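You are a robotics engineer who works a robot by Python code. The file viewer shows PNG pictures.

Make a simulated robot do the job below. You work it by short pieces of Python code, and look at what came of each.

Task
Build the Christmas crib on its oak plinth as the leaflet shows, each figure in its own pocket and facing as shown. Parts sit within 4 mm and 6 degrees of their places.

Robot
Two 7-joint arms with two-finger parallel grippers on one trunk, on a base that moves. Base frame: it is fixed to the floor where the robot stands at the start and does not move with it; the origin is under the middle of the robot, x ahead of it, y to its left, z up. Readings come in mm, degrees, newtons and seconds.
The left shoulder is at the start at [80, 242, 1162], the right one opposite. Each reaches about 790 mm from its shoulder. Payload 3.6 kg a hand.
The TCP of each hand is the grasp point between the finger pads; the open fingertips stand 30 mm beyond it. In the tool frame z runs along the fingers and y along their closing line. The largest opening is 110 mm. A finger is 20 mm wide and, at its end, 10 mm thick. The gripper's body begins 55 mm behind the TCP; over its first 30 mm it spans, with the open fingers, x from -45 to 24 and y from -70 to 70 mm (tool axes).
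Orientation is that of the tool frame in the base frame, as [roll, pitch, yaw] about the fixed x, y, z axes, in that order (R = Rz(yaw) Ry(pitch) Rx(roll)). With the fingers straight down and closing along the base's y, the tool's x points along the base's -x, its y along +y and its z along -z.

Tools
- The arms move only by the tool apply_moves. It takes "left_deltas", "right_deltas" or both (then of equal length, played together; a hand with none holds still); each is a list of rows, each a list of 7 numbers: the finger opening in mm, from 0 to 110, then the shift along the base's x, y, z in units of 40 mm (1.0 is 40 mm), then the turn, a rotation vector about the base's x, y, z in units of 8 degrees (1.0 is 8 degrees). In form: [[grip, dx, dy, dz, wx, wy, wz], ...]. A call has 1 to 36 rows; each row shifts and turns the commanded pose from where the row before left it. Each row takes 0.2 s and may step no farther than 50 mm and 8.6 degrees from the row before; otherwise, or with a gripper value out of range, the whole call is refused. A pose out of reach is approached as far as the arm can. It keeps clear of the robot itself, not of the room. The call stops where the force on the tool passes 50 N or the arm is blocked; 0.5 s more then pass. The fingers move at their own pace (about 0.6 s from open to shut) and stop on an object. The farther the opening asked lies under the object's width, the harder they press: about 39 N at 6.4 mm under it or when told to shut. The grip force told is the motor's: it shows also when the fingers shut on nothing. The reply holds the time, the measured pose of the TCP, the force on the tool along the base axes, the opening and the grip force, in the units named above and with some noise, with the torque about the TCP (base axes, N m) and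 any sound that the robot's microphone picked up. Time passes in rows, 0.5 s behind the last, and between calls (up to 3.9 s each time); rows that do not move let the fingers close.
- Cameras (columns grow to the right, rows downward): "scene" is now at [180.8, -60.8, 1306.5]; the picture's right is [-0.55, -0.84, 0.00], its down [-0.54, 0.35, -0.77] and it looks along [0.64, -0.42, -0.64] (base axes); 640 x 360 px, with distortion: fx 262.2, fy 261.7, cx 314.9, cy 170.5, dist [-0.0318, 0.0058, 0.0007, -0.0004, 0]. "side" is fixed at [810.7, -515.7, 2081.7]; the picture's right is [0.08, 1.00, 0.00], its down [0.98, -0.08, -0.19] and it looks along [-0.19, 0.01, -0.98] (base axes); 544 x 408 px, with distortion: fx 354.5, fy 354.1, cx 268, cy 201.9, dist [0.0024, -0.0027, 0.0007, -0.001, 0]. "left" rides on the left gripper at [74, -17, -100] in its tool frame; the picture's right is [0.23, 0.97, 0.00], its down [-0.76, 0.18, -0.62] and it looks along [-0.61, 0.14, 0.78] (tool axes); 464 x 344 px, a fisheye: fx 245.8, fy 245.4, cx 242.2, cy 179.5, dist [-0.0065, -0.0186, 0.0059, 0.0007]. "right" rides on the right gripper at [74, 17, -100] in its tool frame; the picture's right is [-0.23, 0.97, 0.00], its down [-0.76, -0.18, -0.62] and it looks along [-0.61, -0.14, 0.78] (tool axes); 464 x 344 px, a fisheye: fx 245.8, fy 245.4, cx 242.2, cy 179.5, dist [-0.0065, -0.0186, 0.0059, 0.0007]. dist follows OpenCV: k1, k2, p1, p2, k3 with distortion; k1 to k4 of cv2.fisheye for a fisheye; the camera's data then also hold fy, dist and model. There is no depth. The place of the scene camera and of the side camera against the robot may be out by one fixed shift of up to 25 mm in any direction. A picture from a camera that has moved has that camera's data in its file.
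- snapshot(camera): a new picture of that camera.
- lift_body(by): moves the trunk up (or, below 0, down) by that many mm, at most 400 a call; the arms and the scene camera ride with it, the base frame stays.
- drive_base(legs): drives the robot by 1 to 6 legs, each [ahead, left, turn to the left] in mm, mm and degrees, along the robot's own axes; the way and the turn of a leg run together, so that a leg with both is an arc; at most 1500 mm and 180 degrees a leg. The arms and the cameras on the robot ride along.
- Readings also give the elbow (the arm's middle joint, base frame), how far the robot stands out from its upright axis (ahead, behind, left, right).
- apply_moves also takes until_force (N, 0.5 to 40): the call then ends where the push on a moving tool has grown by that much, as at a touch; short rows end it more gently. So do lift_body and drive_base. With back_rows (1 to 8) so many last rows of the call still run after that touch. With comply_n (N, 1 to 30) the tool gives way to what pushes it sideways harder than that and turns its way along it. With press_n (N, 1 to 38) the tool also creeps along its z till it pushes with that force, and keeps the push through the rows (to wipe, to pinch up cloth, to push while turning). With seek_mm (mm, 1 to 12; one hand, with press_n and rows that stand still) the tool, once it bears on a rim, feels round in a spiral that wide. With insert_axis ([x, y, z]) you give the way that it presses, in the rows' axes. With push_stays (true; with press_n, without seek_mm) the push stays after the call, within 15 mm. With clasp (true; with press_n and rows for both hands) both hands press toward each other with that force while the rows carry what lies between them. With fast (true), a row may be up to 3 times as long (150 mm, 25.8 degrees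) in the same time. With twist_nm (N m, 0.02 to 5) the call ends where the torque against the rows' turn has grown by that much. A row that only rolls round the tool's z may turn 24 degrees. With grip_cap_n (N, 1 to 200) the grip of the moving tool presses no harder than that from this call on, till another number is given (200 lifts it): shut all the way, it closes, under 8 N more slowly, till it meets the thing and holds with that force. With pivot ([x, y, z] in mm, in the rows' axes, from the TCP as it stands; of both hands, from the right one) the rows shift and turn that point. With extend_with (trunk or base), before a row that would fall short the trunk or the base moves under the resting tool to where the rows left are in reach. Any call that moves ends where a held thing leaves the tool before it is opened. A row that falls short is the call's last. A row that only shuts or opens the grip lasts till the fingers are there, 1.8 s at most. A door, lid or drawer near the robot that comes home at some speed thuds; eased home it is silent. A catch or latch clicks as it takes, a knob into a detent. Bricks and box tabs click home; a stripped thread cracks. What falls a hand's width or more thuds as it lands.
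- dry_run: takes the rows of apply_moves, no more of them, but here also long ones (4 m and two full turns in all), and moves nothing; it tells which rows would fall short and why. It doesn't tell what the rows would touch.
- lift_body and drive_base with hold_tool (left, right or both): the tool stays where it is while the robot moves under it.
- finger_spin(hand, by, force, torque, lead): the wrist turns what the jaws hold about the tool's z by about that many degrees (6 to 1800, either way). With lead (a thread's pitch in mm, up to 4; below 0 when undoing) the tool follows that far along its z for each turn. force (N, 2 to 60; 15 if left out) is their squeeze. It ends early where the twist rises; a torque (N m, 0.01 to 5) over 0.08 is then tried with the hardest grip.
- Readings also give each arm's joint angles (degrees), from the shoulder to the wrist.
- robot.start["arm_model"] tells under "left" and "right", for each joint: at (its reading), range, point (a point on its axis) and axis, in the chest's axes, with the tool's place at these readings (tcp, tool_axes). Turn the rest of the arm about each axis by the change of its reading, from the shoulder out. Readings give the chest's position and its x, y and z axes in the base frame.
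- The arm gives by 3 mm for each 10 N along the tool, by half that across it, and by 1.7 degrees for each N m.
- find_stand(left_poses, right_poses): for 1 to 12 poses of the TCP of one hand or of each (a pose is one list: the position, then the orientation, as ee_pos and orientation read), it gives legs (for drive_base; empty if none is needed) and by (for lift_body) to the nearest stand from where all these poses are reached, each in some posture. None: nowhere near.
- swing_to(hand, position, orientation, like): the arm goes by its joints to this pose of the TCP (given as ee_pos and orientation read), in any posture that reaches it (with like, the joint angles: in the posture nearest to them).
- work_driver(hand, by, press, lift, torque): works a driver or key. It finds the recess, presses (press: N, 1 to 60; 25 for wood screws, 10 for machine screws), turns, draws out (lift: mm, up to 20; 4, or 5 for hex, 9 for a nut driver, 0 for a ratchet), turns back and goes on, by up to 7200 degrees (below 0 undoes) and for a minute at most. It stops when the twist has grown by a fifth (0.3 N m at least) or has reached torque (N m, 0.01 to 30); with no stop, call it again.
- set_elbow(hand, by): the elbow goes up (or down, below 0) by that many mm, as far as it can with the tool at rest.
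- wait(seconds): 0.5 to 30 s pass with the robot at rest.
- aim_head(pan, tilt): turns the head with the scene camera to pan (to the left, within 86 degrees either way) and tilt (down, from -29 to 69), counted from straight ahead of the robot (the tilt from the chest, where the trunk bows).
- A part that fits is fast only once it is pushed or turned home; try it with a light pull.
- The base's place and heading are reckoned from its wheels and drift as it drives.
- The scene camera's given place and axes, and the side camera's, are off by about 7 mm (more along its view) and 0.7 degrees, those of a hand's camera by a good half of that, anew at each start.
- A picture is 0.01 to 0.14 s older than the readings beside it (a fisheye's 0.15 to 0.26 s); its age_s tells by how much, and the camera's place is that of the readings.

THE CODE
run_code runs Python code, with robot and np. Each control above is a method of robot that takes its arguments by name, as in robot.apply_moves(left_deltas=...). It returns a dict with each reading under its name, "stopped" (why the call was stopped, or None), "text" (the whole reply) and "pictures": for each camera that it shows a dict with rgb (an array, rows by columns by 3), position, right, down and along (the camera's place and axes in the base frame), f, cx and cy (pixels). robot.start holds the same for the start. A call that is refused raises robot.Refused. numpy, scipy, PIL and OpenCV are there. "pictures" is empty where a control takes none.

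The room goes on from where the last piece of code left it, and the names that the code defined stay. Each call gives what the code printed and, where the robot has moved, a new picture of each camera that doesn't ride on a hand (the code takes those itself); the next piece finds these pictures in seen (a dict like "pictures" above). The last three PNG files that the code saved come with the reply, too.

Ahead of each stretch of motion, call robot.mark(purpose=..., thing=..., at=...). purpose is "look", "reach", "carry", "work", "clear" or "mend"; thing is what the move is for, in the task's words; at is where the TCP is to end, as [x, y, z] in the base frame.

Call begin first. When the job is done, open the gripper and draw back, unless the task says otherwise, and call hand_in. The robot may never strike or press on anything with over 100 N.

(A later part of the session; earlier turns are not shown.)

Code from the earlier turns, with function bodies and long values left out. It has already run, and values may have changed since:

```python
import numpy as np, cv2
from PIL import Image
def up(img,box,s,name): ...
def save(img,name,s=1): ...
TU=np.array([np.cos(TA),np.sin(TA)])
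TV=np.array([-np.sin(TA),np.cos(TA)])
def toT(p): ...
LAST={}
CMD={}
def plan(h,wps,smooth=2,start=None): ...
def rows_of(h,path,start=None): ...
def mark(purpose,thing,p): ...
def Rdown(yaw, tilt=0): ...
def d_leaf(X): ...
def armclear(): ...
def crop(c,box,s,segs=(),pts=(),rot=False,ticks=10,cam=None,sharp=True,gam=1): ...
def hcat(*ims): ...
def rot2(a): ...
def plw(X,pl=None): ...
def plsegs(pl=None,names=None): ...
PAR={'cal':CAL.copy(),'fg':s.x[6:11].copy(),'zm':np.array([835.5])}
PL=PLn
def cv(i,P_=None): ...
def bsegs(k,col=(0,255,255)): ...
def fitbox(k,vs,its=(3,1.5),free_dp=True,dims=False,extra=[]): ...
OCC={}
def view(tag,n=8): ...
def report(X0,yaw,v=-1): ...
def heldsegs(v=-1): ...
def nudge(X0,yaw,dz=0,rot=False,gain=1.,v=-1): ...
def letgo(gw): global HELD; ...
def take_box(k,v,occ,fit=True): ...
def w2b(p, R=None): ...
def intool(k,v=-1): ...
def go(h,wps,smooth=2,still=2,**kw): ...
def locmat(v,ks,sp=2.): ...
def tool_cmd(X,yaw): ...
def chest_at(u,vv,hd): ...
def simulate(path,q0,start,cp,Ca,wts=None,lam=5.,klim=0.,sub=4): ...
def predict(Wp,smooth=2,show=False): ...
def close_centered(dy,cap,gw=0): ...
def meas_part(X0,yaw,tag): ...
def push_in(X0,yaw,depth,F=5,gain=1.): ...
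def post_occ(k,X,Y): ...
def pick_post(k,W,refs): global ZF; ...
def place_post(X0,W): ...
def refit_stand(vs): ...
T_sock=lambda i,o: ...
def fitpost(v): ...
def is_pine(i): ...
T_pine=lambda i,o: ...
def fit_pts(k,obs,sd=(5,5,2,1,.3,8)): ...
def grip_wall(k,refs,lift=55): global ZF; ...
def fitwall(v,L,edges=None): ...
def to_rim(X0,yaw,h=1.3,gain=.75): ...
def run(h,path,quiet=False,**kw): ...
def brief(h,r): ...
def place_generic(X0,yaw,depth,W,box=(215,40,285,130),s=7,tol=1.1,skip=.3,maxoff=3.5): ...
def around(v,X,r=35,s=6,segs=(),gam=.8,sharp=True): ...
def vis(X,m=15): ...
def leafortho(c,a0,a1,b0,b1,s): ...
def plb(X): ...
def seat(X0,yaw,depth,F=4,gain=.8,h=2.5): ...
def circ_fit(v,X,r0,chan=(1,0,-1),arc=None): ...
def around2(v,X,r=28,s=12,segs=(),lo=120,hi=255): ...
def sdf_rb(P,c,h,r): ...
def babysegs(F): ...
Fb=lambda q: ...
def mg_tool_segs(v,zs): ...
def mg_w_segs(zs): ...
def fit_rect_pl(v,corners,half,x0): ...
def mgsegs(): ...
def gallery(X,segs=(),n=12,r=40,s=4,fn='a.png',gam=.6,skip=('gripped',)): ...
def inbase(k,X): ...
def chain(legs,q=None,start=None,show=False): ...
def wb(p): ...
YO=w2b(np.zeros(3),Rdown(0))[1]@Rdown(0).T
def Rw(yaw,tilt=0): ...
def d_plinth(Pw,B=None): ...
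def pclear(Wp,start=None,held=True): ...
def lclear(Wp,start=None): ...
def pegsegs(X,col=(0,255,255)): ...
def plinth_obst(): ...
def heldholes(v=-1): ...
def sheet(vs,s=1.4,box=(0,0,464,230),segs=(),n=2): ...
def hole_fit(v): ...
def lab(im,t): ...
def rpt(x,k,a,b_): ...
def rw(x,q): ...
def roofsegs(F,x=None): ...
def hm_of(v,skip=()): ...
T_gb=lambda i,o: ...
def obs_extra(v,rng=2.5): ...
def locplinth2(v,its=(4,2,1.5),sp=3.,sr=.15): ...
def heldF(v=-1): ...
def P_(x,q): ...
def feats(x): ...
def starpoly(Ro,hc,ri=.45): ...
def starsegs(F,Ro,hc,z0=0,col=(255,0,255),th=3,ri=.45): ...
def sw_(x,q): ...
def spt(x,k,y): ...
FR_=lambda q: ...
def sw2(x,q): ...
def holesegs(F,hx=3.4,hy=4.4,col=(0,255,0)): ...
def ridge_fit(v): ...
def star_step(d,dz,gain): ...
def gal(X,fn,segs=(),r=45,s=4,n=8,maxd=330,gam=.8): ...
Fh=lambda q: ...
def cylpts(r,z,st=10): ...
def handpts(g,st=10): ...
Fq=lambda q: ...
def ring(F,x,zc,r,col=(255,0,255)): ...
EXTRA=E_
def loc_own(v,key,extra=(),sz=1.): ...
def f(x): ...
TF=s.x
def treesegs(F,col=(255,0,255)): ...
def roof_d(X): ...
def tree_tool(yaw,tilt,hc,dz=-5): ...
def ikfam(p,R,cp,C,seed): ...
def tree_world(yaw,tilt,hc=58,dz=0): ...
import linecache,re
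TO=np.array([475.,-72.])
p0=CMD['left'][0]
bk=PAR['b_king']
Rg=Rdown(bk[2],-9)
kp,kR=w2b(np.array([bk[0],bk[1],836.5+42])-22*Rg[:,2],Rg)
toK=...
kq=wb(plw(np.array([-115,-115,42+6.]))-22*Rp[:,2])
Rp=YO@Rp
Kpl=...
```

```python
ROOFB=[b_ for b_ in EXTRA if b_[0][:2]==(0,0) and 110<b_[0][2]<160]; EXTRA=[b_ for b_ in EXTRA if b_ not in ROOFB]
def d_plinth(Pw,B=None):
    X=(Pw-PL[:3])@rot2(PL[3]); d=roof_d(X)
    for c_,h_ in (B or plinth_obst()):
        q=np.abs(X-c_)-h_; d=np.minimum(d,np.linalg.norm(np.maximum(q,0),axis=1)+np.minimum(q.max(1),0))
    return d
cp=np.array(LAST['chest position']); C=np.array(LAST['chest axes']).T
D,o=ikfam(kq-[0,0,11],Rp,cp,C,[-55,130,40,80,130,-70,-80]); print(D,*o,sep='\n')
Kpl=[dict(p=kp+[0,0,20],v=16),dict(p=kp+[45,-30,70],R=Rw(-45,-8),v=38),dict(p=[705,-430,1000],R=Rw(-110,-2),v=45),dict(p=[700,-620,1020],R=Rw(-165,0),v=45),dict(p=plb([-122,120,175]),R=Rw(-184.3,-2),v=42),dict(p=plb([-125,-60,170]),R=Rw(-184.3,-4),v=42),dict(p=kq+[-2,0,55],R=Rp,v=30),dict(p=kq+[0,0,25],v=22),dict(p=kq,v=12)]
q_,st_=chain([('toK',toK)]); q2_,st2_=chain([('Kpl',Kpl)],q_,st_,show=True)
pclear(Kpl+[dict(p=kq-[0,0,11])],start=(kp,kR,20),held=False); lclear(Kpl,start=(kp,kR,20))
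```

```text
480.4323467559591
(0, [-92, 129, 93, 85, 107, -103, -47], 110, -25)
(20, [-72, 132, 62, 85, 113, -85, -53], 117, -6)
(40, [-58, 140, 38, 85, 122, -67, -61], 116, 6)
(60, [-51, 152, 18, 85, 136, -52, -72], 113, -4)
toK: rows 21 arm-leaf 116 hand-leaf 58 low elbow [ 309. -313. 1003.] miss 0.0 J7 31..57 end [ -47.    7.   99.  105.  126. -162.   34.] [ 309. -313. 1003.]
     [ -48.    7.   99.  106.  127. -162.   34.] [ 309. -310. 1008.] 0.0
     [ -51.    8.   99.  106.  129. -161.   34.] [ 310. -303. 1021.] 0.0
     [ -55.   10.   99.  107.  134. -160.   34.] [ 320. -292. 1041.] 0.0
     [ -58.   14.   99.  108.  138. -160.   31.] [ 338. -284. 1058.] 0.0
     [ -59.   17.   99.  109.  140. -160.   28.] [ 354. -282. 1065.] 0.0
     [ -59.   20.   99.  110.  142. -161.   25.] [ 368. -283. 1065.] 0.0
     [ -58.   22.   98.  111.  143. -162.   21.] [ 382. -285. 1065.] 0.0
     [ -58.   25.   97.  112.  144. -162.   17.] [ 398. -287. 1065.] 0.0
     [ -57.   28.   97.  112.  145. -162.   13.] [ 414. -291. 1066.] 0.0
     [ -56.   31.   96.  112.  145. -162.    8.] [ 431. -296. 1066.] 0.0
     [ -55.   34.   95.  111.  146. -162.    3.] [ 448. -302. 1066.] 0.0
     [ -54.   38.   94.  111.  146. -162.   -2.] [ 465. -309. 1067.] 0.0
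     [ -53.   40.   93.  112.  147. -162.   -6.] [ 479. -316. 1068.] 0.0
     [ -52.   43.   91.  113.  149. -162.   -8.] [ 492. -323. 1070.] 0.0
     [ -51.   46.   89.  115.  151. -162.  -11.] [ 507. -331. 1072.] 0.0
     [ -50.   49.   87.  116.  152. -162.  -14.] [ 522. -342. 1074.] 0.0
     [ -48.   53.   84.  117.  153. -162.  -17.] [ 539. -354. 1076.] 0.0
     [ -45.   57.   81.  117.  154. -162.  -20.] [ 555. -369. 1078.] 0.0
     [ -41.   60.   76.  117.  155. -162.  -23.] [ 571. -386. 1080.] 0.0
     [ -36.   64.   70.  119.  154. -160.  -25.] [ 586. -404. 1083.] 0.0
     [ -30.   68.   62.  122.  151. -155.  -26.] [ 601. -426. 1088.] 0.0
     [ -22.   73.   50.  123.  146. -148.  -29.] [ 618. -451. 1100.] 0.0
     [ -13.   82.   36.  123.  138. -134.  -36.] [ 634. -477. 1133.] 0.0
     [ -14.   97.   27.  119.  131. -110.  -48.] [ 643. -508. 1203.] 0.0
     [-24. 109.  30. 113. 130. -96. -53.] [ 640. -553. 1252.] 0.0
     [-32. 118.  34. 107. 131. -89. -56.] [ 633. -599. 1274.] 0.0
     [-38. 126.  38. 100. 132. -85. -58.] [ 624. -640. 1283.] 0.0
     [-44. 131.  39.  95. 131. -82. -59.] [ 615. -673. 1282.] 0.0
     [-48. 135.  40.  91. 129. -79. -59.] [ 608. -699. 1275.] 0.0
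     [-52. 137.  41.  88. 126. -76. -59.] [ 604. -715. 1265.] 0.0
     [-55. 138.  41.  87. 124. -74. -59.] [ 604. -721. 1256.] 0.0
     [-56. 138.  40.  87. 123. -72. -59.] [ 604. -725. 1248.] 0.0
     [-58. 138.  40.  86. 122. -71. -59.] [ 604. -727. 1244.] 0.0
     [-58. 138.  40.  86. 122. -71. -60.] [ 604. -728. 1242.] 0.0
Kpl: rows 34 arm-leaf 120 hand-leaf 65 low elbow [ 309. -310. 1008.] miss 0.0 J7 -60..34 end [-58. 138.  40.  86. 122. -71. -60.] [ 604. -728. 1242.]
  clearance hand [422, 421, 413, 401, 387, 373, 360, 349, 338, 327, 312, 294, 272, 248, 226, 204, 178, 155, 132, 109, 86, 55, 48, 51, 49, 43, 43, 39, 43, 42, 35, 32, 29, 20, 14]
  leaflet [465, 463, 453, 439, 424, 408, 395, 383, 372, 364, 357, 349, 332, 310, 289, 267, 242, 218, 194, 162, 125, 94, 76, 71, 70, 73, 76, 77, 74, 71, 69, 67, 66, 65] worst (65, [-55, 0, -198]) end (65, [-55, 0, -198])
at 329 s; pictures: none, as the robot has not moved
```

```python
OCC['sheep']=[(np.array([-127,85,18.]),np.eye(3),np.array([11,19,19.]))]
mark('clear','sheep',toK[1]['p'])
letgo(30)
v=view('sheep released',8); vJ=v
mark('reach','king',kp)
r=go('left',toK)
v=view('at king'); locmat(v,['king','sockB','sockC','sockD','tree']); fitbox('king',[v]); intool('king')
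St=treesegs(lambda q:np.array([TF[0],TF[1],836.5])+q)+bsegs('tree')
save(hcat(crop(cv(v),(0,0,464,230),2.4,bsegs('king')+bsegs('sockD')+bsegs('sockC')+bsegs('sockB')+St,ticks=20),crop(cv(vJ),(205,90,285,190),5.5,[],gam=.7)),'a.png')
```

```text
t=329.2 stop=None p=[ 621.  -782.6  879. ] err=[-0.2   1.21 -0.5 ] rerr=[0.14 0.38 0.31] F=[0.13, 0.26, 0.53] tq=[0.01, 0.01, 0.03] w=29.8 gf=0.0
   q [-48.9, 94.3, 37.1, 117.0, 106.9, -82.9, 30.8] elb [647.7, -512.0, 1168.2]
view 117 sheep released
t=333.9 stop=None p=[ 552.2 -242.9  900.6] err=[-0.99  0.05  0.37] rerr=[-0.21  0.23  0.32] F=[0.06, 0.11, -0.15] tq=[-0.03, 0.0, 0.0] w=41.7 gf=0.1
   q [-52.4, 6.1, 95.7, 105.6, 119.5, -148.1, 25.2] elb [299.8, -301.4, 1028.2]
view 118 at king
  locmat 118 [86, 0, 0, 0, 17] [-0.38  0.18 -0.3   0.05 -0.02  0.2 ] sd [0.16 0.16 0.3 ]
king [ 550.87 -242.48  -29.84   28.     27.83    5.92] [86] {(118, 'b_king'): [(2, 37, -0.02, 0.12), (7, 4, 0.02, 0.17), (8, 33, 0.05, 0.17), (11, 12, -0.08, 0.12)]}
  underside in tool [-7.88  0.46 63.46] rot [ 0.26 -9.11 -0.69] tcp [ 552.74 -243.79  900.43]
at 334 s; pictures: scene, side, a.png
```

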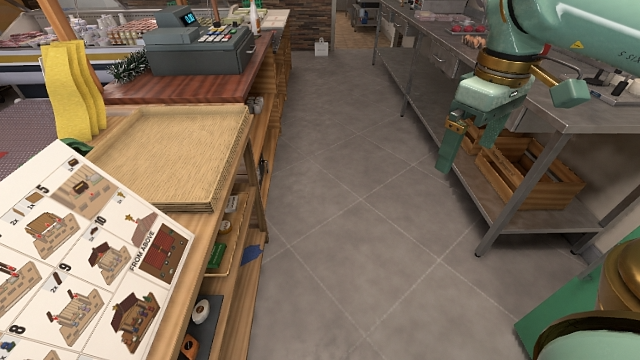

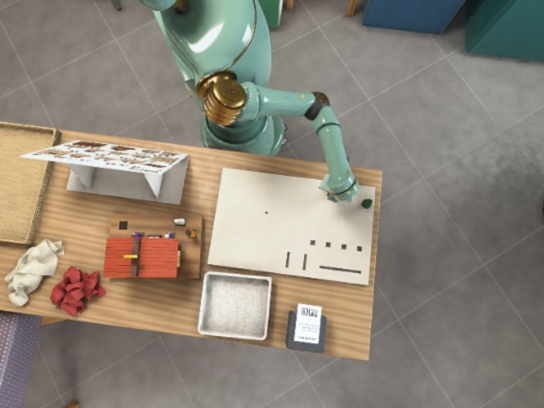

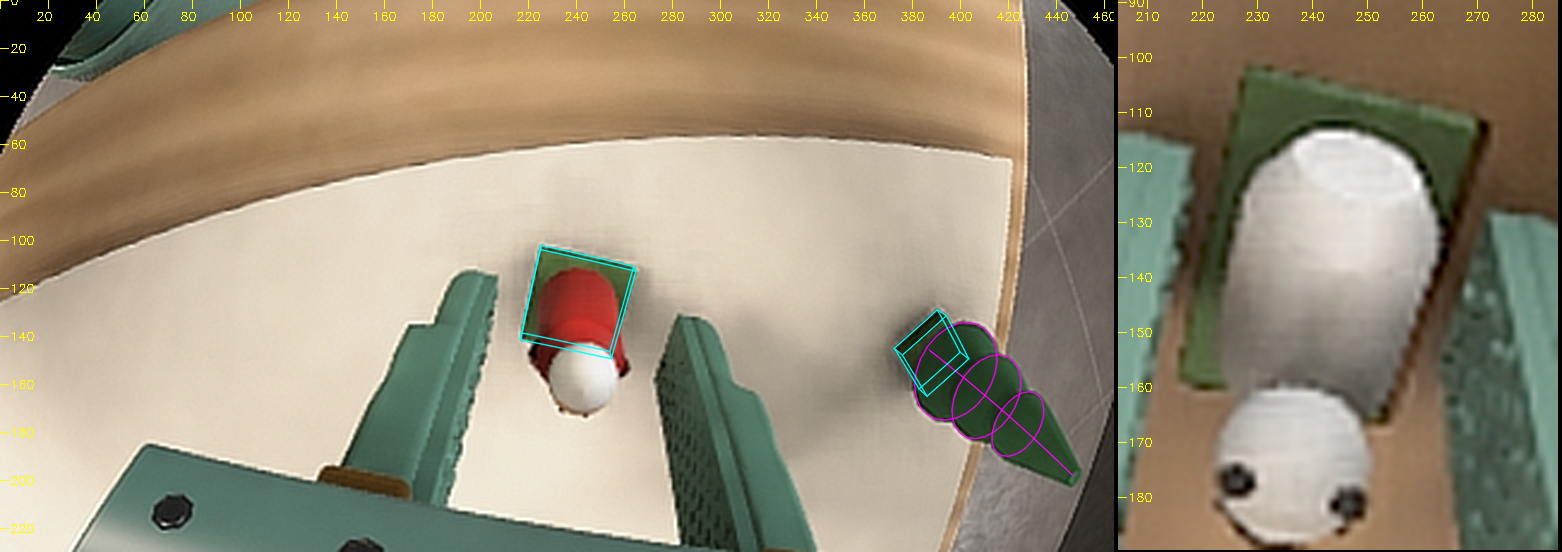

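```python
r=close_centered(0.4,20)
v=view('king gripped'); locmat(v,['tree'],sp=.7)
PAR['b_king'][3:6]=[27.85,27.85,6]
take_box('king',v,[([0,0,3],[15,15,4]),([0,0,38],[14,13,35])])
save(hcat(crop(cv(v),(200,88,290,188),7,heldsegs(),gam=.7),crop(cv(v),(200,88,290,188),7,[],gam=.7)),'a.png')
X0=[-115,-115]; pt,Rt=tool_cmd([*X0,6],180); p0=CMD['left'][0]
K1=[dict(p=p0+[0,0,20],v=16),dict(p=p0+[45,-30,70],R=Rw(-45,-8),v=38),dict(p=[705,-430,1000],R=Rw(-110,-2),v=45),dict(p=[700,-620,1020],R=Rw(-165,0),v=45),dict(p=plb([-115,140,175]),R=Rw(-184.3,-1),v=42)]
K2=[dict(p=plb([-125,-55,168]),R=Rw(-184.3,-4),v=42),dict(p=pt+[-3,0,55],R=Rt,v=30),dict(p=pt+[0,0,25],v=22),dict(p=pt,v=12)]
chain([('K1',K1),('K2',K2)]); pclear(K1+K2); lclear(K1+K2)
print(robot.dry_run(left_deltas=rows_of('left',plan('left',K1+K2))[:36])['text'])
```

```text
t=335.3 stop=None p=[ 552.3 -242.7  900.1] err=[-0.89  0.25 -0.13] rerr=[-0.12  0.18  0.31] F=[-0.19, -0.12, 0.09] tq=[0.01, 0.0, -0.03] w=19.7 gf=18.3
   q [-52.3, 6.1, 95.7, 105.5, 119.2, -148.0, 25.1] elb [298.5, -304.2, 1023.9]
view 119 king gripped
  locmat 119 [18] [-0.16  0.31 -0.4  -0.01  0.01  0.25] sd [0.58 0.47 0.63]
king [ 551.06 -242.28  -29.57   27.85   27.86    6.  ] [61] {(119, 'b_king'): [(2, 37, -0.01, 0.13), (8, 12, 0.08, 0.15), (11, 12, -0.09, 0.1)]}
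held king [-7.75  0.22 62.93] [ 0.21 -9.13 -0.45]
K1: rows 24 arm-leaf 184 hand-leaf 81 low elbow [ 300. -300. 1030.] miss 0.0 J7 -34..26 end [ -20.   76.   47.  124.  144. -143.  -34.] [ 623. -458. 1110.]
K2: rows 13 arm-leaf 120 hand-leaf 66 low elbow [ 627. -465. 1118.] miss 0.0 J7 -58..-36 end [-59. 138.  41.  86. 121. -72. -58.] [ 605. -729. 1240.]
  clearance hand [422, 421, 412, 400, 386, 372, 359, 347, 337, 325, 308, 289, 266, 242, 219, 196, 170, 146, 123, 100, 73, 48, 47, 48, 39, 40, 39, 38, 45, 36, 32, 30, 27, 24]
  clearance part [478, 475, 463, 444, 424, 404, 384, 364, 346, 328, 308, 287, 263, 235, 208, 181, 156, 131, 107, 80, 53, 40, 40, 46, 46, 46, 40, 28, 26, 34, 35, 35, 35, 35]
  leaflet [465, 463, 453, 439, 424, 409, 395, 383, 372, 364, 357, 349, 332, 310, 289, 268, 242, 219, 194, 162, 125, 94, 80, 76, 73, 74, 76, 77, 73, 71, 70, 68, 66, 66] worst (66, [-55, 0, -198]) end (66, [-55, 0, -198])
every row is in reach
at 335 s; pictures: scene, side, a.png
```

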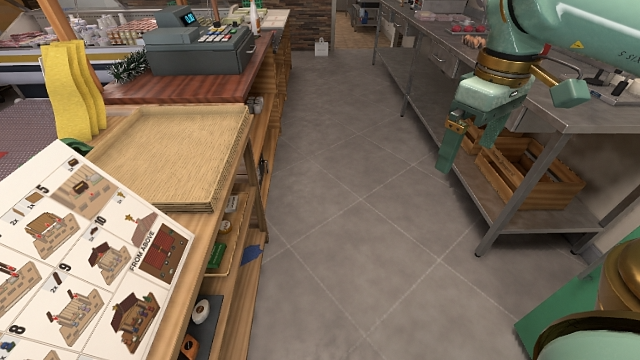

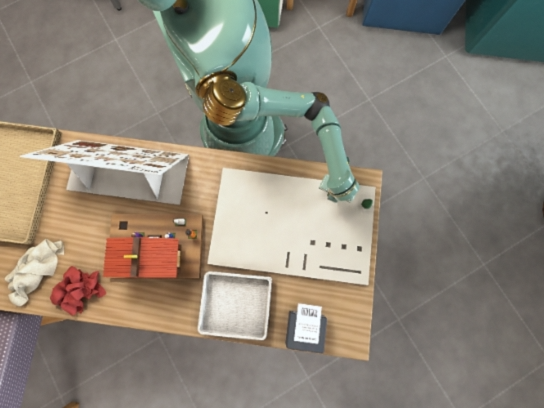

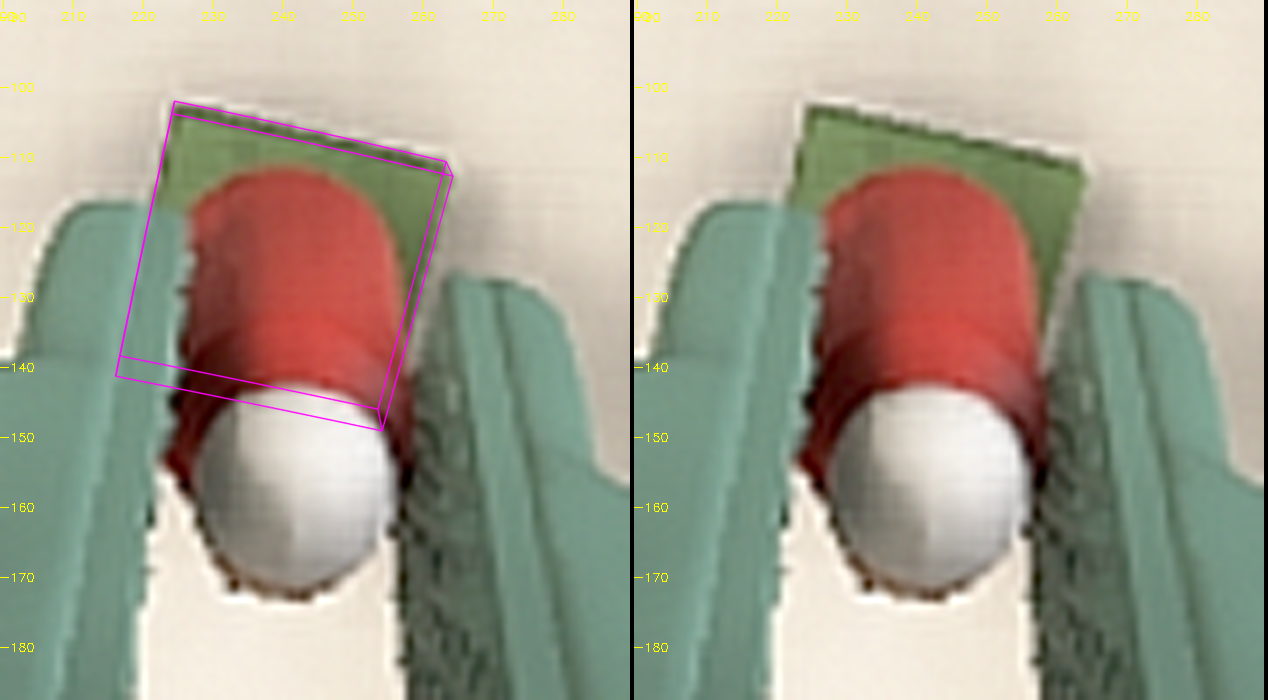

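```python
mark('carry','king',pt-[0,0,11])
path=plan('left',K1+K2); path+= [path[-1]]*2
r=run('left',path[:23])
o=simulate(path[23:],LAST['left_joint angles'],CMD['left'],np.array(LAST['chest position']),LAST['chest axes']); print(np.round(o[-1][0]),np.round(o[-1][1][1]),min(x_[1][1][2] for x_ in o))
if not r['stopped'] and o[-1][1][1][2]>1200 and LAST['left_joint angles'][0]<-20:
    r=run('left',path[23:])
    v=view('king over pocket'); loc_own(v,'king'); X,e=report(X0,180); print(armclear())
    save(hcat(crop(cv(v),(20,0,440,230),2.7,plsegs()+heldsegs(),gam=.7,ticks=20),crop(cv(v),(210,82,280,152),9,plsegs()+heldsegs(),gam=.7)),'a.png')
```

```text
t=340.5 stop=None p=[ 633.  -752.5 1017.8] err=[-1.01  5.22 -1.5 ] rerr=[ 0.09 -0.19 -0.01] F=[0.1, 0.4, 0.0] tq=[-0.02, 0.03, 0.03] w=19.7 gf=18.6
   q [-43.8, 83.9, 63.7, 122.7, 135.2, -125.7, -43.0] elb [634.4, -469.4, 1152.9]
[-64. 134.  51.  87. 116. -79. -54.] [ 616. -714. 1217.] 1179.6690906107117
t=343.2 stop=None p=[ 615.4 -984.4  914.1] err=[-0.56  0.88 -0.58] rerr=[ 0.21 -0.08  0.12] F=[0.13, -0.41, -0.16] tq=[-0.05, -0.02, 0.02] w=19.7 gf=18.7
   q [-61.3, 135.8, 47.1, 86.4, 118.9, -76.5, -55.7] elb [608.4, -722.5, 1226.1]
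view 120 king over pocket
  own [(0, 5), (1, 39), (2, 17)] dp-prior [-1.12 -0.65 -0.11 -0.01 -0.01 -0.03] sd [0.17 0.14 0.31]
  part off by [-1.97  0.2   5.48] rot [ 0.24 -0.08  0.11]
(np.float64(158.1281287479547), np.float64(117.48550964620314))
at 343 s; pictures: scene, side, a.png
```

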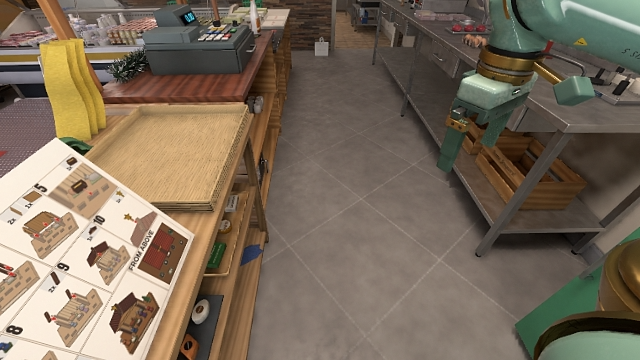

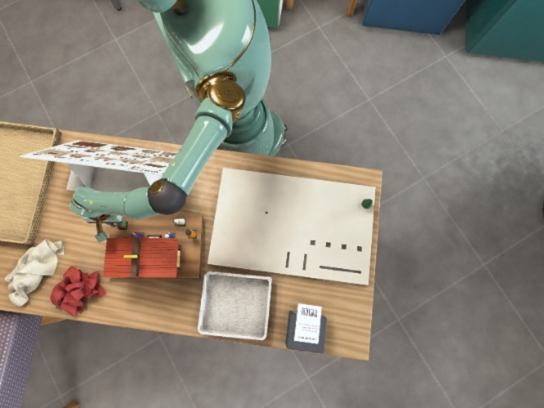

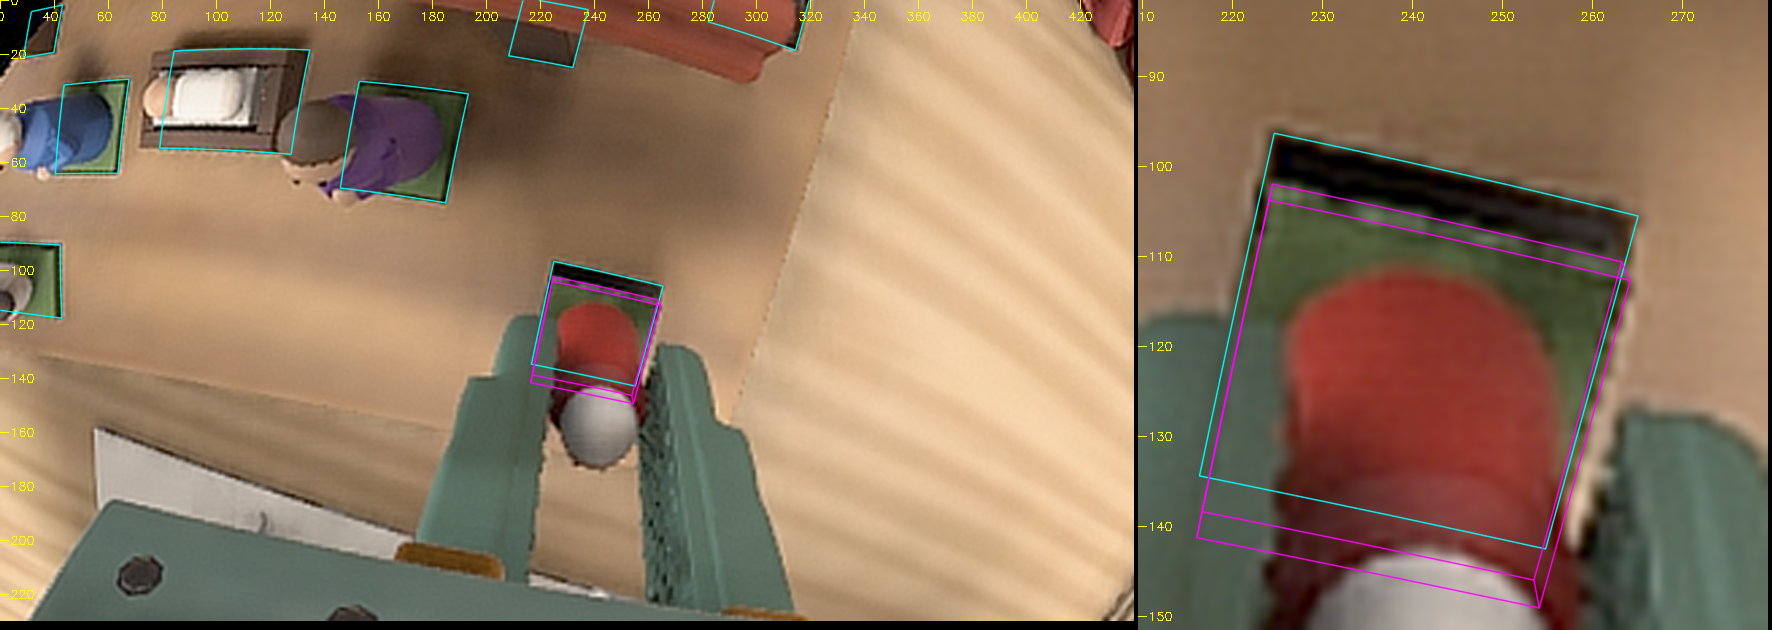

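```python
w=nudge(X0,180,1.8-X[2],gain=.65); w['v']=6
r=go('left',[w],smooth=1)
v=view('king at rim'); loc_own(v,'king'); X,e=report(X0,180)
im=crop(cv(v),(210,82,280,152),9,plsegs()+heldsegs(),gam=.7)
if np.abs(X[:2]-X0).max()<1.2:
    w=nudge(X0,180,-.8,gain=.45); p1=w['p']
    r=go('left',[dict(p=p1,v=1.5),dict(p=p1+[0,0,-5],v=2),dict(p=p1+[0,0,-12],v=2.5)],smooth=0,until_force=3)
    v=view('king down'); loc_own(v,'king'); X,e=report(X0,180)
save(hcat(im,crop(cv(v),(210,82,280,152),9,plsegs(),gam=.7)),'a.png')
```

```text
t=344.1 stop=None p=[ 616. -985.  910.] err=[-1.23  0.5  -1.  ] rerr=[ 0.21 -0.08  0.12] F=[-0.1, 0.14, -0.33] tq=[0.02, -0.02, -0.02] w=19.7 gf=19.0
   q [-61.8, 135.9, 47.1, 86.0, 118.6, -76.1, -56.1] elb [610.6, -722.8, 1225.6]
view 121 king at rim
  own [(1, 40), (2, 16)] dp-prior [-1.04 -1.04  1.56 -0.2   0.    0.02] sd [0.19 0.22 0.62]
  part off by [-0.79 -0.46  3.2 ] rot [ 0.09 -0.07  0.13]
t=345.6 stop=stopped in row 5 (left hand): the force on the tool changed by as much as was asked; the commanded pose now lies on the row's line, as far along as th p=[ 616.9 -985.3  904.9] err=[-0.7   0.02  6.7 ] rerr=[ 0.21 -0.08  0.12] F=[0.5, 0.1, -0.1] tq=[-0.01, 0.02, -0.04] w=19.7 gf=18.8
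   q [-62.5, 136.1, 47.0, 85.6, 118.2, -75.2, -56.4] elb [610.7, -725.9, 1221.0]
view 122 king down
  own [(2, 12)] dp-prior [ 0.35 -0.4   0.3  -0.14 -0.01  0.04] sd [0.19 0.17 0.48]
  part off by [ 0.73 -0.45 -3.26] rot [ 0.08 -0.09  0.22]
at 346 s; pictures: scene, side, a.png
```

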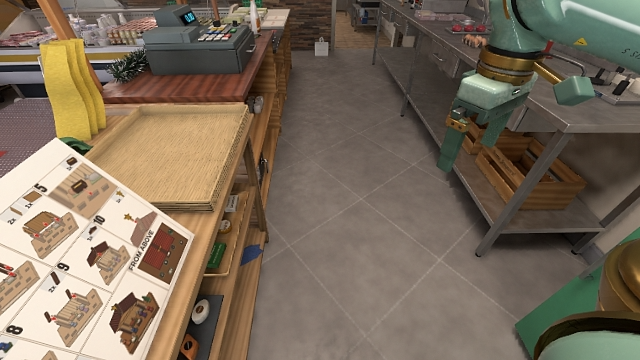

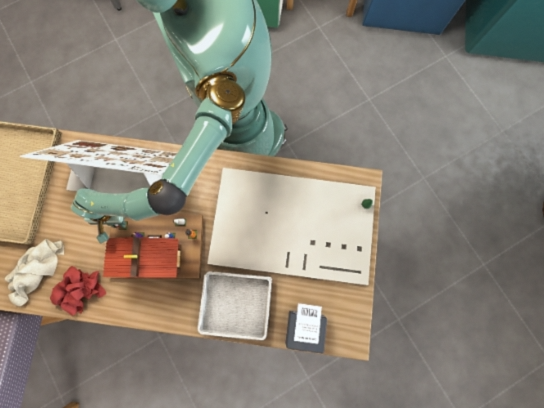

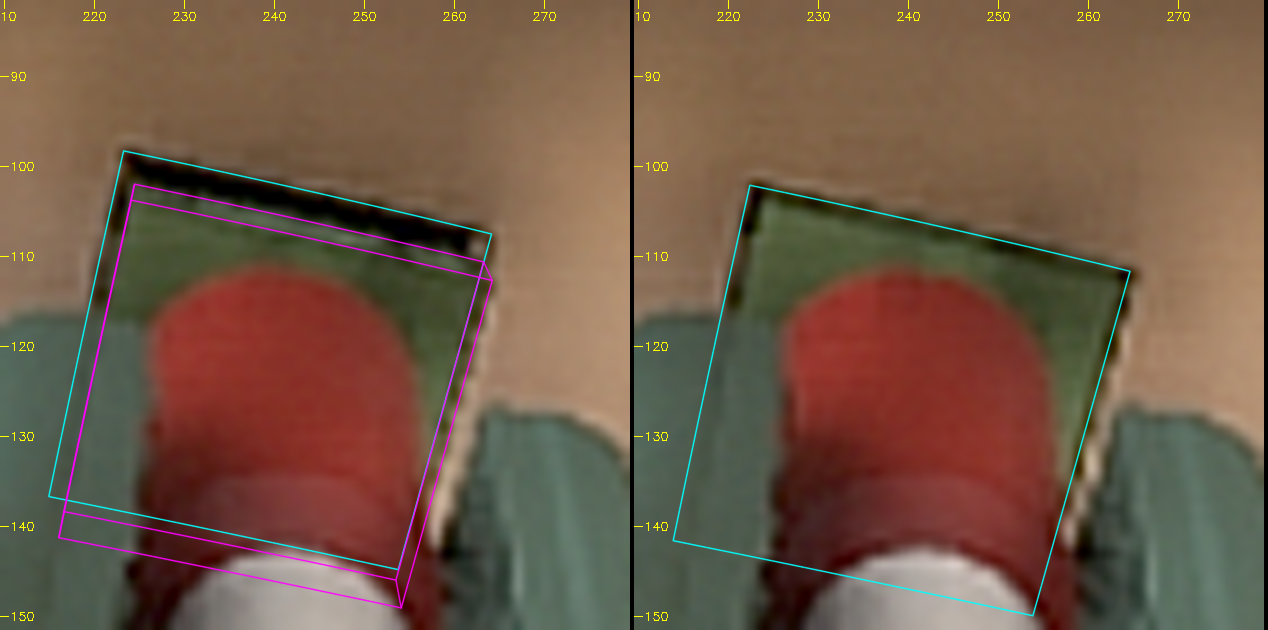

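```python
cp=np.array(LAST['chest position']); C=np.array(LAST['chest axes']).T; bt=PAR['b_tree']
fitbox('tree',[72,10,118,119,16],free_dp=False)
def tree_pick(yaw,tilt,hc=58):
    R=Rdown(yaw,tilt); return w2b(np.array([bt[0],bt[1],836.5+hc])-22*R[:,2],R)
for yaw,tilt in((-41.5,20),(-4.5,30),(-1.5,25),(-11.5,35)):
    D,o=ikfam(*tree_pick(yaw,tilt),cp,C,[-50,20,105,70,100,-140,-20]); print('pick',yaw,tilt,int(D)); [print('     ',x_) for x_ in o]
for yaw,tilt in((110,20),(105,18),(60,25),(57,30),(50,35)):
    p,R=tree_tool(yaw,tilt,58); print('place',yaw,tilt,'roof clear',[round(roof_d(p+handpts(g_,5)@R.T).min()) for g_ in(21,32)])
    for (u,vv,hd) in ((-277,-720,-69),(-277,-770,-69)):
        cp2,C2=chest_at(u,vv,hd); D,o=ikfam(*tree_world(yaw,tilt),cp2,C2,[-55,125,50,50,130,-90,150]); print('   v',vv,int(D)); [print('        ',x_) for x_ in o[1:]]
```

```text
tree [ 599.35 -125.96  -61.     21.78   21.78    6.  ] [30, 37, 13, 15, 20] {(72, 'b_tree'): [(3, 3, 0.8, 0.08), (10, 27, 0.16, 0.07)], (10, 'b_tree'): [(6, 20, -0.28, 0.05), (8, 17, -0.3, 0.06)], (118, 'b_tree'): [(3, 3, 0.11, 0.06), (8, 10, 0.16, 0.06)], (119, 'b_tree'): [(3, 4, 0.06, 0.04), (8, 11, 0.12, 0.06)], (16, 'b_tree'): [(6, 14, -0.28, 0.07), (8, 6, -0.4, 0.09)]}
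pick -41.5 20 546
      (0, [-74, 14, 85, 61, 134, -95, -51], 271, -7)
      (20, [-84, 16, 70, 61, 148, -83, -61], 271, -17)
      (40, [-93, 20, 55, 61, 165, -73, -72], 271, -26)
      (60, [-101, 27, 41, 61, 186, -68, -85], 271, -34)
pick -4.5 30 493
      (0, [-73, 0, 84, 81, 120, -68, -21], 271, -6)
      (20, [-85, 3, 68, 81, 134, -53, -32], 271, -18)
      (40, [-96, 9, 54, 81, 157, -41, -49], 271, -29)
      (60, [-105, 18, 40, 81, 190, -37, -74], 271, -39)
pick -1.5 25 492
      (0, [-73, 2, 84, 82, 117, -72, -12], 271, -7)
      (20, [-86, 5, 69, 82, 129, -56, -21], 271, -19)
      (40, [-97, 11, 55, 82, 148, -43, -36], 271, -30)
      (60, [-106, 19, 42, 82, 179, -36, -60], 271, -40)
pick -11.5 35 506
      (0, [-72, 0, 83, 77, 130, -68, -36], 271, -5)
      (20, [-83, 3, 68, 77, 146, -55, -48], 271, -17)
      (40, [-94, 9, 53, 77, 170, -46, -66], 271, -27)
      (60, [-102, 18, 38, 77, 201, -44, -87], 271, -36)
place 110 20 roof clear [12, 12]
   v -720 565
         (20, [-75, 129, 66, 51, 143, -118, -147], 73, -9)
         (40, [-66, 134, 40, 51, 154, -106, -157], 94, 0)
         (60, [-60, 142, 18, 51, 169, -97, -167], 109, -4)
   v -770 543
         (20, [-71, 120, 62, 63, 140, -116, -147], 79, -4)
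         (40, [-58, 127, 33, 63, 150, -101, -158], 104, 8)
         (60, [-52, 136, 11, 63, 163, -90, -169], 122, 0)
place 105 18 roof clear [13, 13]
   v -720 556
         (20, [-74, 127, 65, 56, 140, -114, -152], 77, -7)
         (40, [-63, 133, 38, 56, 151, -101, -161], 99, 3)
         (60, [-57, 141, 16, 56, 165, -91, -172], 117, -1)
   v -770 533
         (20, [-69, 118, 60, 67, 137, -112, -152], 82, -2)
         (40, [-55, 126, 31, 67, 147, -97, -163], 108, 9)
         (60, [-49, 136, 9, 67, 160, -85, -174], 127, -2)
place 60 25 roof clear [12, 12]
   v -720 519
         (20, [-71, 126, 62, 72, 122, -112, 178], 81, -6)
         (40, [-58, 133, 35, 72, 131, -95, 170], 111, 2)
         (60, [-51, 144, 15, 72, 142, -81, 160], 133, 3)
   v -770 492
         (20, [-66, 117, 57, 82, 120, -110, 178], 86, -6)
         (40, [-50, 127, 28, 82, 126, -92, 170], 117, 2)
         (60, [-44, 139, 8, 82, 136, -76, 159], 141, 8)
place 57 30 roof clear [14, 14]
   v -720 519
         (20, [-73, 128, 63, 72, 121, -116, 180], 78, -7)
         (40, [-60, 135, 37, 72, 128, -99, 172], 108, 0)
         (60, [-53, 145, 16, 72, 139, -84, 162], 131, 1)
   v -770 490
         (20, [-68, 119, 59, 82, 118, -115, -180], 83, -7)
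         (40, [-52, 128, 30, 82, 124, -96, 172], 115, 0)
         (60, [-46, 140, 10, 82, 133, -79, 162], 140, 7)
place 50 35 roof clear [13, 13]
   v -720 509
         (20, [-74, 128, 63, 76, 116, -119, 179], 77, -7)
         (40, [-60, 136, 37, 76, 123, -101, 171], 108, 0)
         (60, [-53, 146, 16, 76, 132, -84, 162], 132, 0)
   v -770 479
         (20, [-69, 119, 59, 86, 114, -118, 180], 81, -7)
         (40, [-53, 129, 30, 86, 118, -98, 172], 115, 0)
         (60, [-47, 141, 10, 86, 126, -80, 164], 140, 6)
at 346 s; pictures: none, as the robot has not moved
```

```python
import inspect
import dis
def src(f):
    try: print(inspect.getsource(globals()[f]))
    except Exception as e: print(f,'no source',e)
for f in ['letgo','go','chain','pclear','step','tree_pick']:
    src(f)
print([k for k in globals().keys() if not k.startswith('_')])
```

```text
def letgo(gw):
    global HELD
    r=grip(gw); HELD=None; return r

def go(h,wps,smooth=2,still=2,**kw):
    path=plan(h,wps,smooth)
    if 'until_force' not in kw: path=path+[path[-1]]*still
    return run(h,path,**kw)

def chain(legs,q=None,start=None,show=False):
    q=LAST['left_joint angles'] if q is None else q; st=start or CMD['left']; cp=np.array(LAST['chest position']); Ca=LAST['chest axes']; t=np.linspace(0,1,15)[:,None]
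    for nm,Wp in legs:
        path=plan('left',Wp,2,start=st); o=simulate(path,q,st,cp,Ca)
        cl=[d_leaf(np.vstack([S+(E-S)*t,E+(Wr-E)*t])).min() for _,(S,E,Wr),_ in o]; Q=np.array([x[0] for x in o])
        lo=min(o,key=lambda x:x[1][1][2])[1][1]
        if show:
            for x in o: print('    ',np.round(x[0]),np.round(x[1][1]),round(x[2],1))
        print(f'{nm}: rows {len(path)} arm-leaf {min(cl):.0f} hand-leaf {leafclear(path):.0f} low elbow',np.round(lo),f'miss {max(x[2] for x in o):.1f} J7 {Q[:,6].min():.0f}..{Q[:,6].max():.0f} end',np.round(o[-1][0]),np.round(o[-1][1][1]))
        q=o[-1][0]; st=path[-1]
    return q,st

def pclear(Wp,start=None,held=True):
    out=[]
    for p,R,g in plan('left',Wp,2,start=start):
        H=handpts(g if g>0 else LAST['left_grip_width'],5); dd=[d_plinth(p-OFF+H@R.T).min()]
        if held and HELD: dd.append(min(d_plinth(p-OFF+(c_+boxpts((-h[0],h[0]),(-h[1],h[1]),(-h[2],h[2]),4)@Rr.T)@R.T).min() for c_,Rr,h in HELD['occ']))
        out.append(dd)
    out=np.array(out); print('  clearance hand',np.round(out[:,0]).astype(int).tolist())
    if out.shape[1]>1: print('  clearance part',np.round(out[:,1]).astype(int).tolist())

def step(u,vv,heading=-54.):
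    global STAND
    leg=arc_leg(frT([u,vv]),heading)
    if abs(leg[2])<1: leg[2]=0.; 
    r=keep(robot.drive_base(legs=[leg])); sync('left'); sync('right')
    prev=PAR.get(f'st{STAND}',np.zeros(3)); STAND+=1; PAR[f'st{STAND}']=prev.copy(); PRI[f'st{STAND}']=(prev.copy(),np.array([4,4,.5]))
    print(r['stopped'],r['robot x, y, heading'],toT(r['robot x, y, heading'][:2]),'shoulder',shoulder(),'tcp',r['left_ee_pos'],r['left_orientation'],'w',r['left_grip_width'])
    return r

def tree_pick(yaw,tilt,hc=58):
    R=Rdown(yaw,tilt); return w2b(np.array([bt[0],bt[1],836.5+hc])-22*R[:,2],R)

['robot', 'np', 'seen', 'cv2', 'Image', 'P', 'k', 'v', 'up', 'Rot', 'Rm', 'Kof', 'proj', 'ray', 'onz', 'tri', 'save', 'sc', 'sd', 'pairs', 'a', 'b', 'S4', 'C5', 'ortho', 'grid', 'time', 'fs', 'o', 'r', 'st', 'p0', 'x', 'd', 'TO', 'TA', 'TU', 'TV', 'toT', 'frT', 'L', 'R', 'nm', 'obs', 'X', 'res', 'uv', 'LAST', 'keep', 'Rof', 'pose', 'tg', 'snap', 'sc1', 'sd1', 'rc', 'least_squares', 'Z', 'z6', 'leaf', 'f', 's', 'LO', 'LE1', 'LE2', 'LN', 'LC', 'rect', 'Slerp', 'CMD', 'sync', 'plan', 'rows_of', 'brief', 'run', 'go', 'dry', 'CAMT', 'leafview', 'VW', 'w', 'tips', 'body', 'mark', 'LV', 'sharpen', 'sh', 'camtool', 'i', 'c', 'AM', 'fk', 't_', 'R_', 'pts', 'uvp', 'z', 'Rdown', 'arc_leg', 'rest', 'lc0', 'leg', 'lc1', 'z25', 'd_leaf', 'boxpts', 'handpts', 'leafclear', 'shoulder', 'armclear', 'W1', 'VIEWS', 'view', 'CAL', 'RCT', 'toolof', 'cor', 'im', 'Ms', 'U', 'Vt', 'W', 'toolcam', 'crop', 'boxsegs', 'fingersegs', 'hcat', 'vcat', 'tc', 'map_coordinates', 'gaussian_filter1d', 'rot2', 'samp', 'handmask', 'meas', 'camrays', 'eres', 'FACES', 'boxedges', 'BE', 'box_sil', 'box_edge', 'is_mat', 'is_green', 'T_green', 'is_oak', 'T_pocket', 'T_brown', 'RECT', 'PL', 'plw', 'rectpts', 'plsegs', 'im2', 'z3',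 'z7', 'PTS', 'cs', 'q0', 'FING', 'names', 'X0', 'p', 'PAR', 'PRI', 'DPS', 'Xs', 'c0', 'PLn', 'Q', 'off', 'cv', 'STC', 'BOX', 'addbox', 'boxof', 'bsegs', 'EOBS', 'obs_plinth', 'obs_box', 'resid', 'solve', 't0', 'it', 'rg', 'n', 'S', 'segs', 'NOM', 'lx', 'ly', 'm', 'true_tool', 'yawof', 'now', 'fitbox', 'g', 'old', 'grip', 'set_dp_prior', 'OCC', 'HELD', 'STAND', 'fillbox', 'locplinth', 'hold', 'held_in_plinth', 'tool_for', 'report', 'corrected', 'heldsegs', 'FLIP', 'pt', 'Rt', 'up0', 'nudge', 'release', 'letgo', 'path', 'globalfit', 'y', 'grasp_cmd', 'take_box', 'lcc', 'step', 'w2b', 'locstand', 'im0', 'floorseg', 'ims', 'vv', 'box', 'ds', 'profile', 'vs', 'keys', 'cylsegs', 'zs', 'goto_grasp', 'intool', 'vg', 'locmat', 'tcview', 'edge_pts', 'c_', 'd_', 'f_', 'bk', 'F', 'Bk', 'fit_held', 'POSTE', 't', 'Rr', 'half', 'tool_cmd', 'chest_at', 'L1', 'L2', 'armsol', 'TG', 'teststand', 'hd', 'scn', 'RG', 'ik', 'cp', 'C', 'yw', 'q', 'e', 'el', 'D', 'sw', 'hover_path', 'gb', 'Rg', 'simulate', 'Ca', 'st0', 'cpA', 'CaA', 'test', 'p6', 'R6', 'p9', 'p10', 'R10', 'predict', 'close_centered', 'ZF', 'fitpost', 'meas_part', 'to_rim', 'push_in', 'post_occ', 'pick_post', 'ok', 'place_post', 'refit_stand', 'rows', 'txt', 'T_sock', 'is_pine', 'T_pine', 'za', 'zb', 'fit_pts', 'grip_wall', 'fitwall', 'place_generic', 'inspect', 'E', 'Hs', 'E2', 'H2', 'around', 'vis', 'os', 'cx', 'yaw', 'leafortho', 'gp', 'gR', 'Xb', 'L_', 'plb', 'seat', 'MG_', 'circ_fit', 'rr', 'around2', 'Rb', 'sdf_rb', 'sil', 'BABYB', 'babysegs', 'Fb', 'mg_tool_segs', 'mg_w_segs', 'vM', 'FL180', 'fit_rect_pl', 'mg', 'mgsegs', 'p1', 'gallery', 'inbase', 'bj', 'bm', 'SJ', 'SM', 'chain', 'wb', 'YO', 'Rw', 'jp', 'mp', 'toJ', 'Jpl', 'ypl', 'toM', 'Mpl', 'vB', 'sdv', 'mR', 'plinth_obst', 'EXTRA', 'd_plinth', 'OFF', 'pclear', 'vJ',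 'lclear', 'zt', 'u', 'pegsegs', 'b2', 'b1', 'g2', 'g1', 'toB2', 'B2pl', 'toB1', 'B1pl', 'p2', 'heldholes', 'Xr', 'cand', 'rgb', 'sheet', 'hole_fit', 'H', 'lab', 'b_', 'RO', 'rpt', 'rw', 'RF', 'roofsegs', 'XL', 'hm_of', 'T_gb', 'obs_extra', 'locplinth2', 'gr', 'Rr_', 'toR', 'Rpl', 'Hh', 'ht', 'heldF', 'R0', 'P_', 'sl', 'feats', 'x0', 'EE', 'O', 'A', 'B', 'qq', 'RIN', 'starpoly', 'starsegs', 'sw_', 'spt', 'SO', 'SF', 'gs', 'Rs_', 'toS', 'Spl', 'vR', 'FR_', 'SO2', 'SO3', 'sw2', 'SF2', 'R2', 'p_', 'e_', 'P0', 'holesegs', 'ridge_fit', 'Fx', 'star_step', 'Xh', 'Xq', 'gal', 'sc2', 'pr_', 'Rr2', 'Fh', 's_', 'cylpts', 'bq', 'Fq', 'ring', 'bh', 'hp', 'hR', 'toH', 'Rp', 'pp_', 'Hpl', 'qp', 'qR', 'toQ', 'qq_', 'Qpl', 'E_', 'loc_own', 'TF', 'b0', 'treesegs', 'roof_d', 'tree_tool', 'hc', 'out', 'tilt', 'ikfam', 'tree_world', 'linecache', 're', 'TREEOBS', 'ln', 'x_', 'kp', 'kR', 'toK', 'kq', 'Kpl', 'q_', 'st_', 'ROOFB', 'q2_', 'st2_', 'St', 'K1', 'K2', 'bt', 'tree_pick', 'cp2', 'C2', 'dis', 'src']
at 346 s; pictures: none, as the robot has not moved
```

```python
p_now=np.array(LAST['left_ee_pos'])
mark('clear','king',p_now+[0,0,90])
r=letgo(32)
v=view('king released')
print(v, LAST['left_ee_pos'], LAST['left_grip_width'])
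c=cv(v)
save(up(c['rgb'],2) if False else c['rgb'],'k_rel.png') if False else None
Image.fromarray(cv2.resize(np.asarray(c['rgb']).astype(np.uint8),None,fx=2.5,fy=2.5,interpolation=cv2.INTER_CUBIC)).save('k_rel.png')
```

```text
t=346.3 stop=None p=[ 616.8 -984.9  904.6] err=[-0.8   0.42 -0.3 ] rerr=[ 0.31 -0.09  0.14] F=[0.11, 0.01, 0.19] tq=[-0.05, 0.03, -0.01] w=31.5 gf=0.1
   q [-62.5, 136.0, 46.9, 85.7, 118.1, -75.2, -56.3] elb [608.0, -728.9, 1221.0]
view 123 king released
123 [616.8, -984.9, 904.6] 31.5
at 346 s; pictures: scene, side, k_rel.png
```

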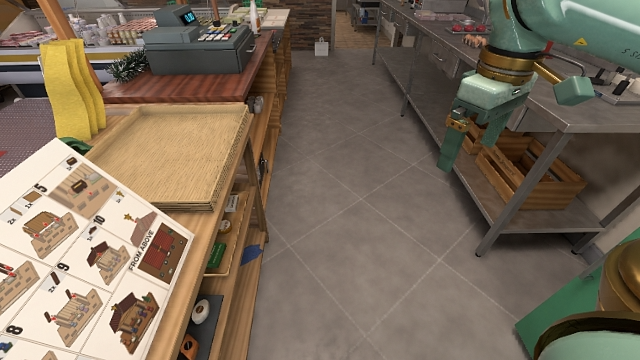

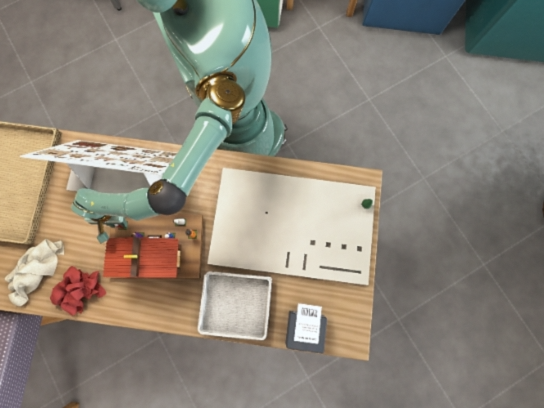

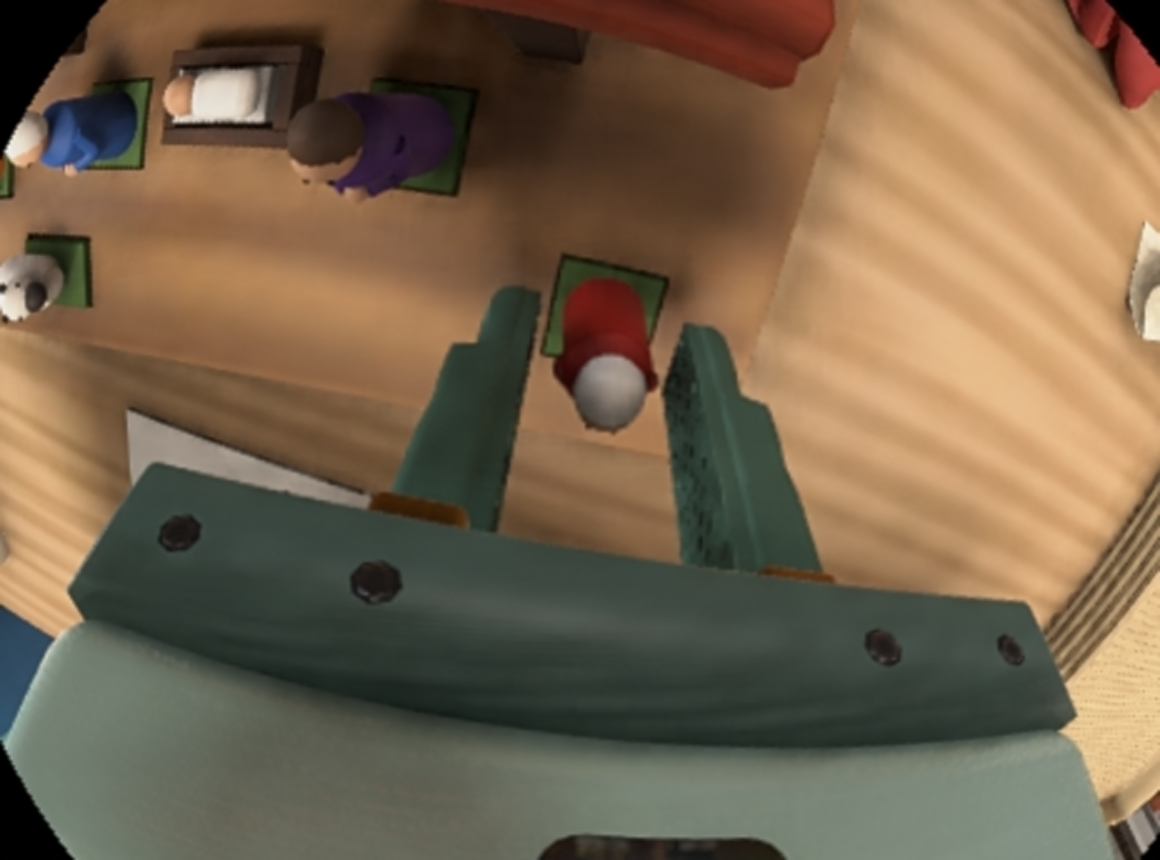

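```python
OCC['king']=[(np.array([-115.,-115,33]),np.eye(3),np.array([13.,13,35]))]
EXTRA.append(((-115,-115,33),(13,13,34)))
bt=PAR['b_tree'].copy()
gal(np.array([bt[0],bt[1],870.]),'tree_gal.png',r=40,s=5,n=8,maxd=450)
gal(plw(np.array([-15,-135,0.])),'pocket_gal.png',r=40,s=5,n=8,maxd=420)
```

```text
[(155, 72), (198, 118), (215, 10), (231, 3), (291, 19), (315, 16)]
[(180, 76), (180, 77), (187, 47), (187, 75), (190, 74), (191, 24), (204, 46), (208, 21), (209, 22), (209, 23), (209, 45), (212, 20), (213, 31), (231, 30), (233, 29), (236, 86), (236, 87), (261, 85), (264, 81), (264, 82), (270, 80), (277, 53), (279, 36), (290, 52), (292, 34), (292, 51), (293, 35), (294, 41), (301, 25), (307, 26), (307, 40), (308, 39), (312, 91), (312, 92), (317, 97), (317, 98), (332, 96), (333, 90), (380, 105), (381, 106), (389, 0), (392, 103), (394, 102), (394, 104)]
at 346 s; pictures: tree_gal.png, pocket_gal.png
```

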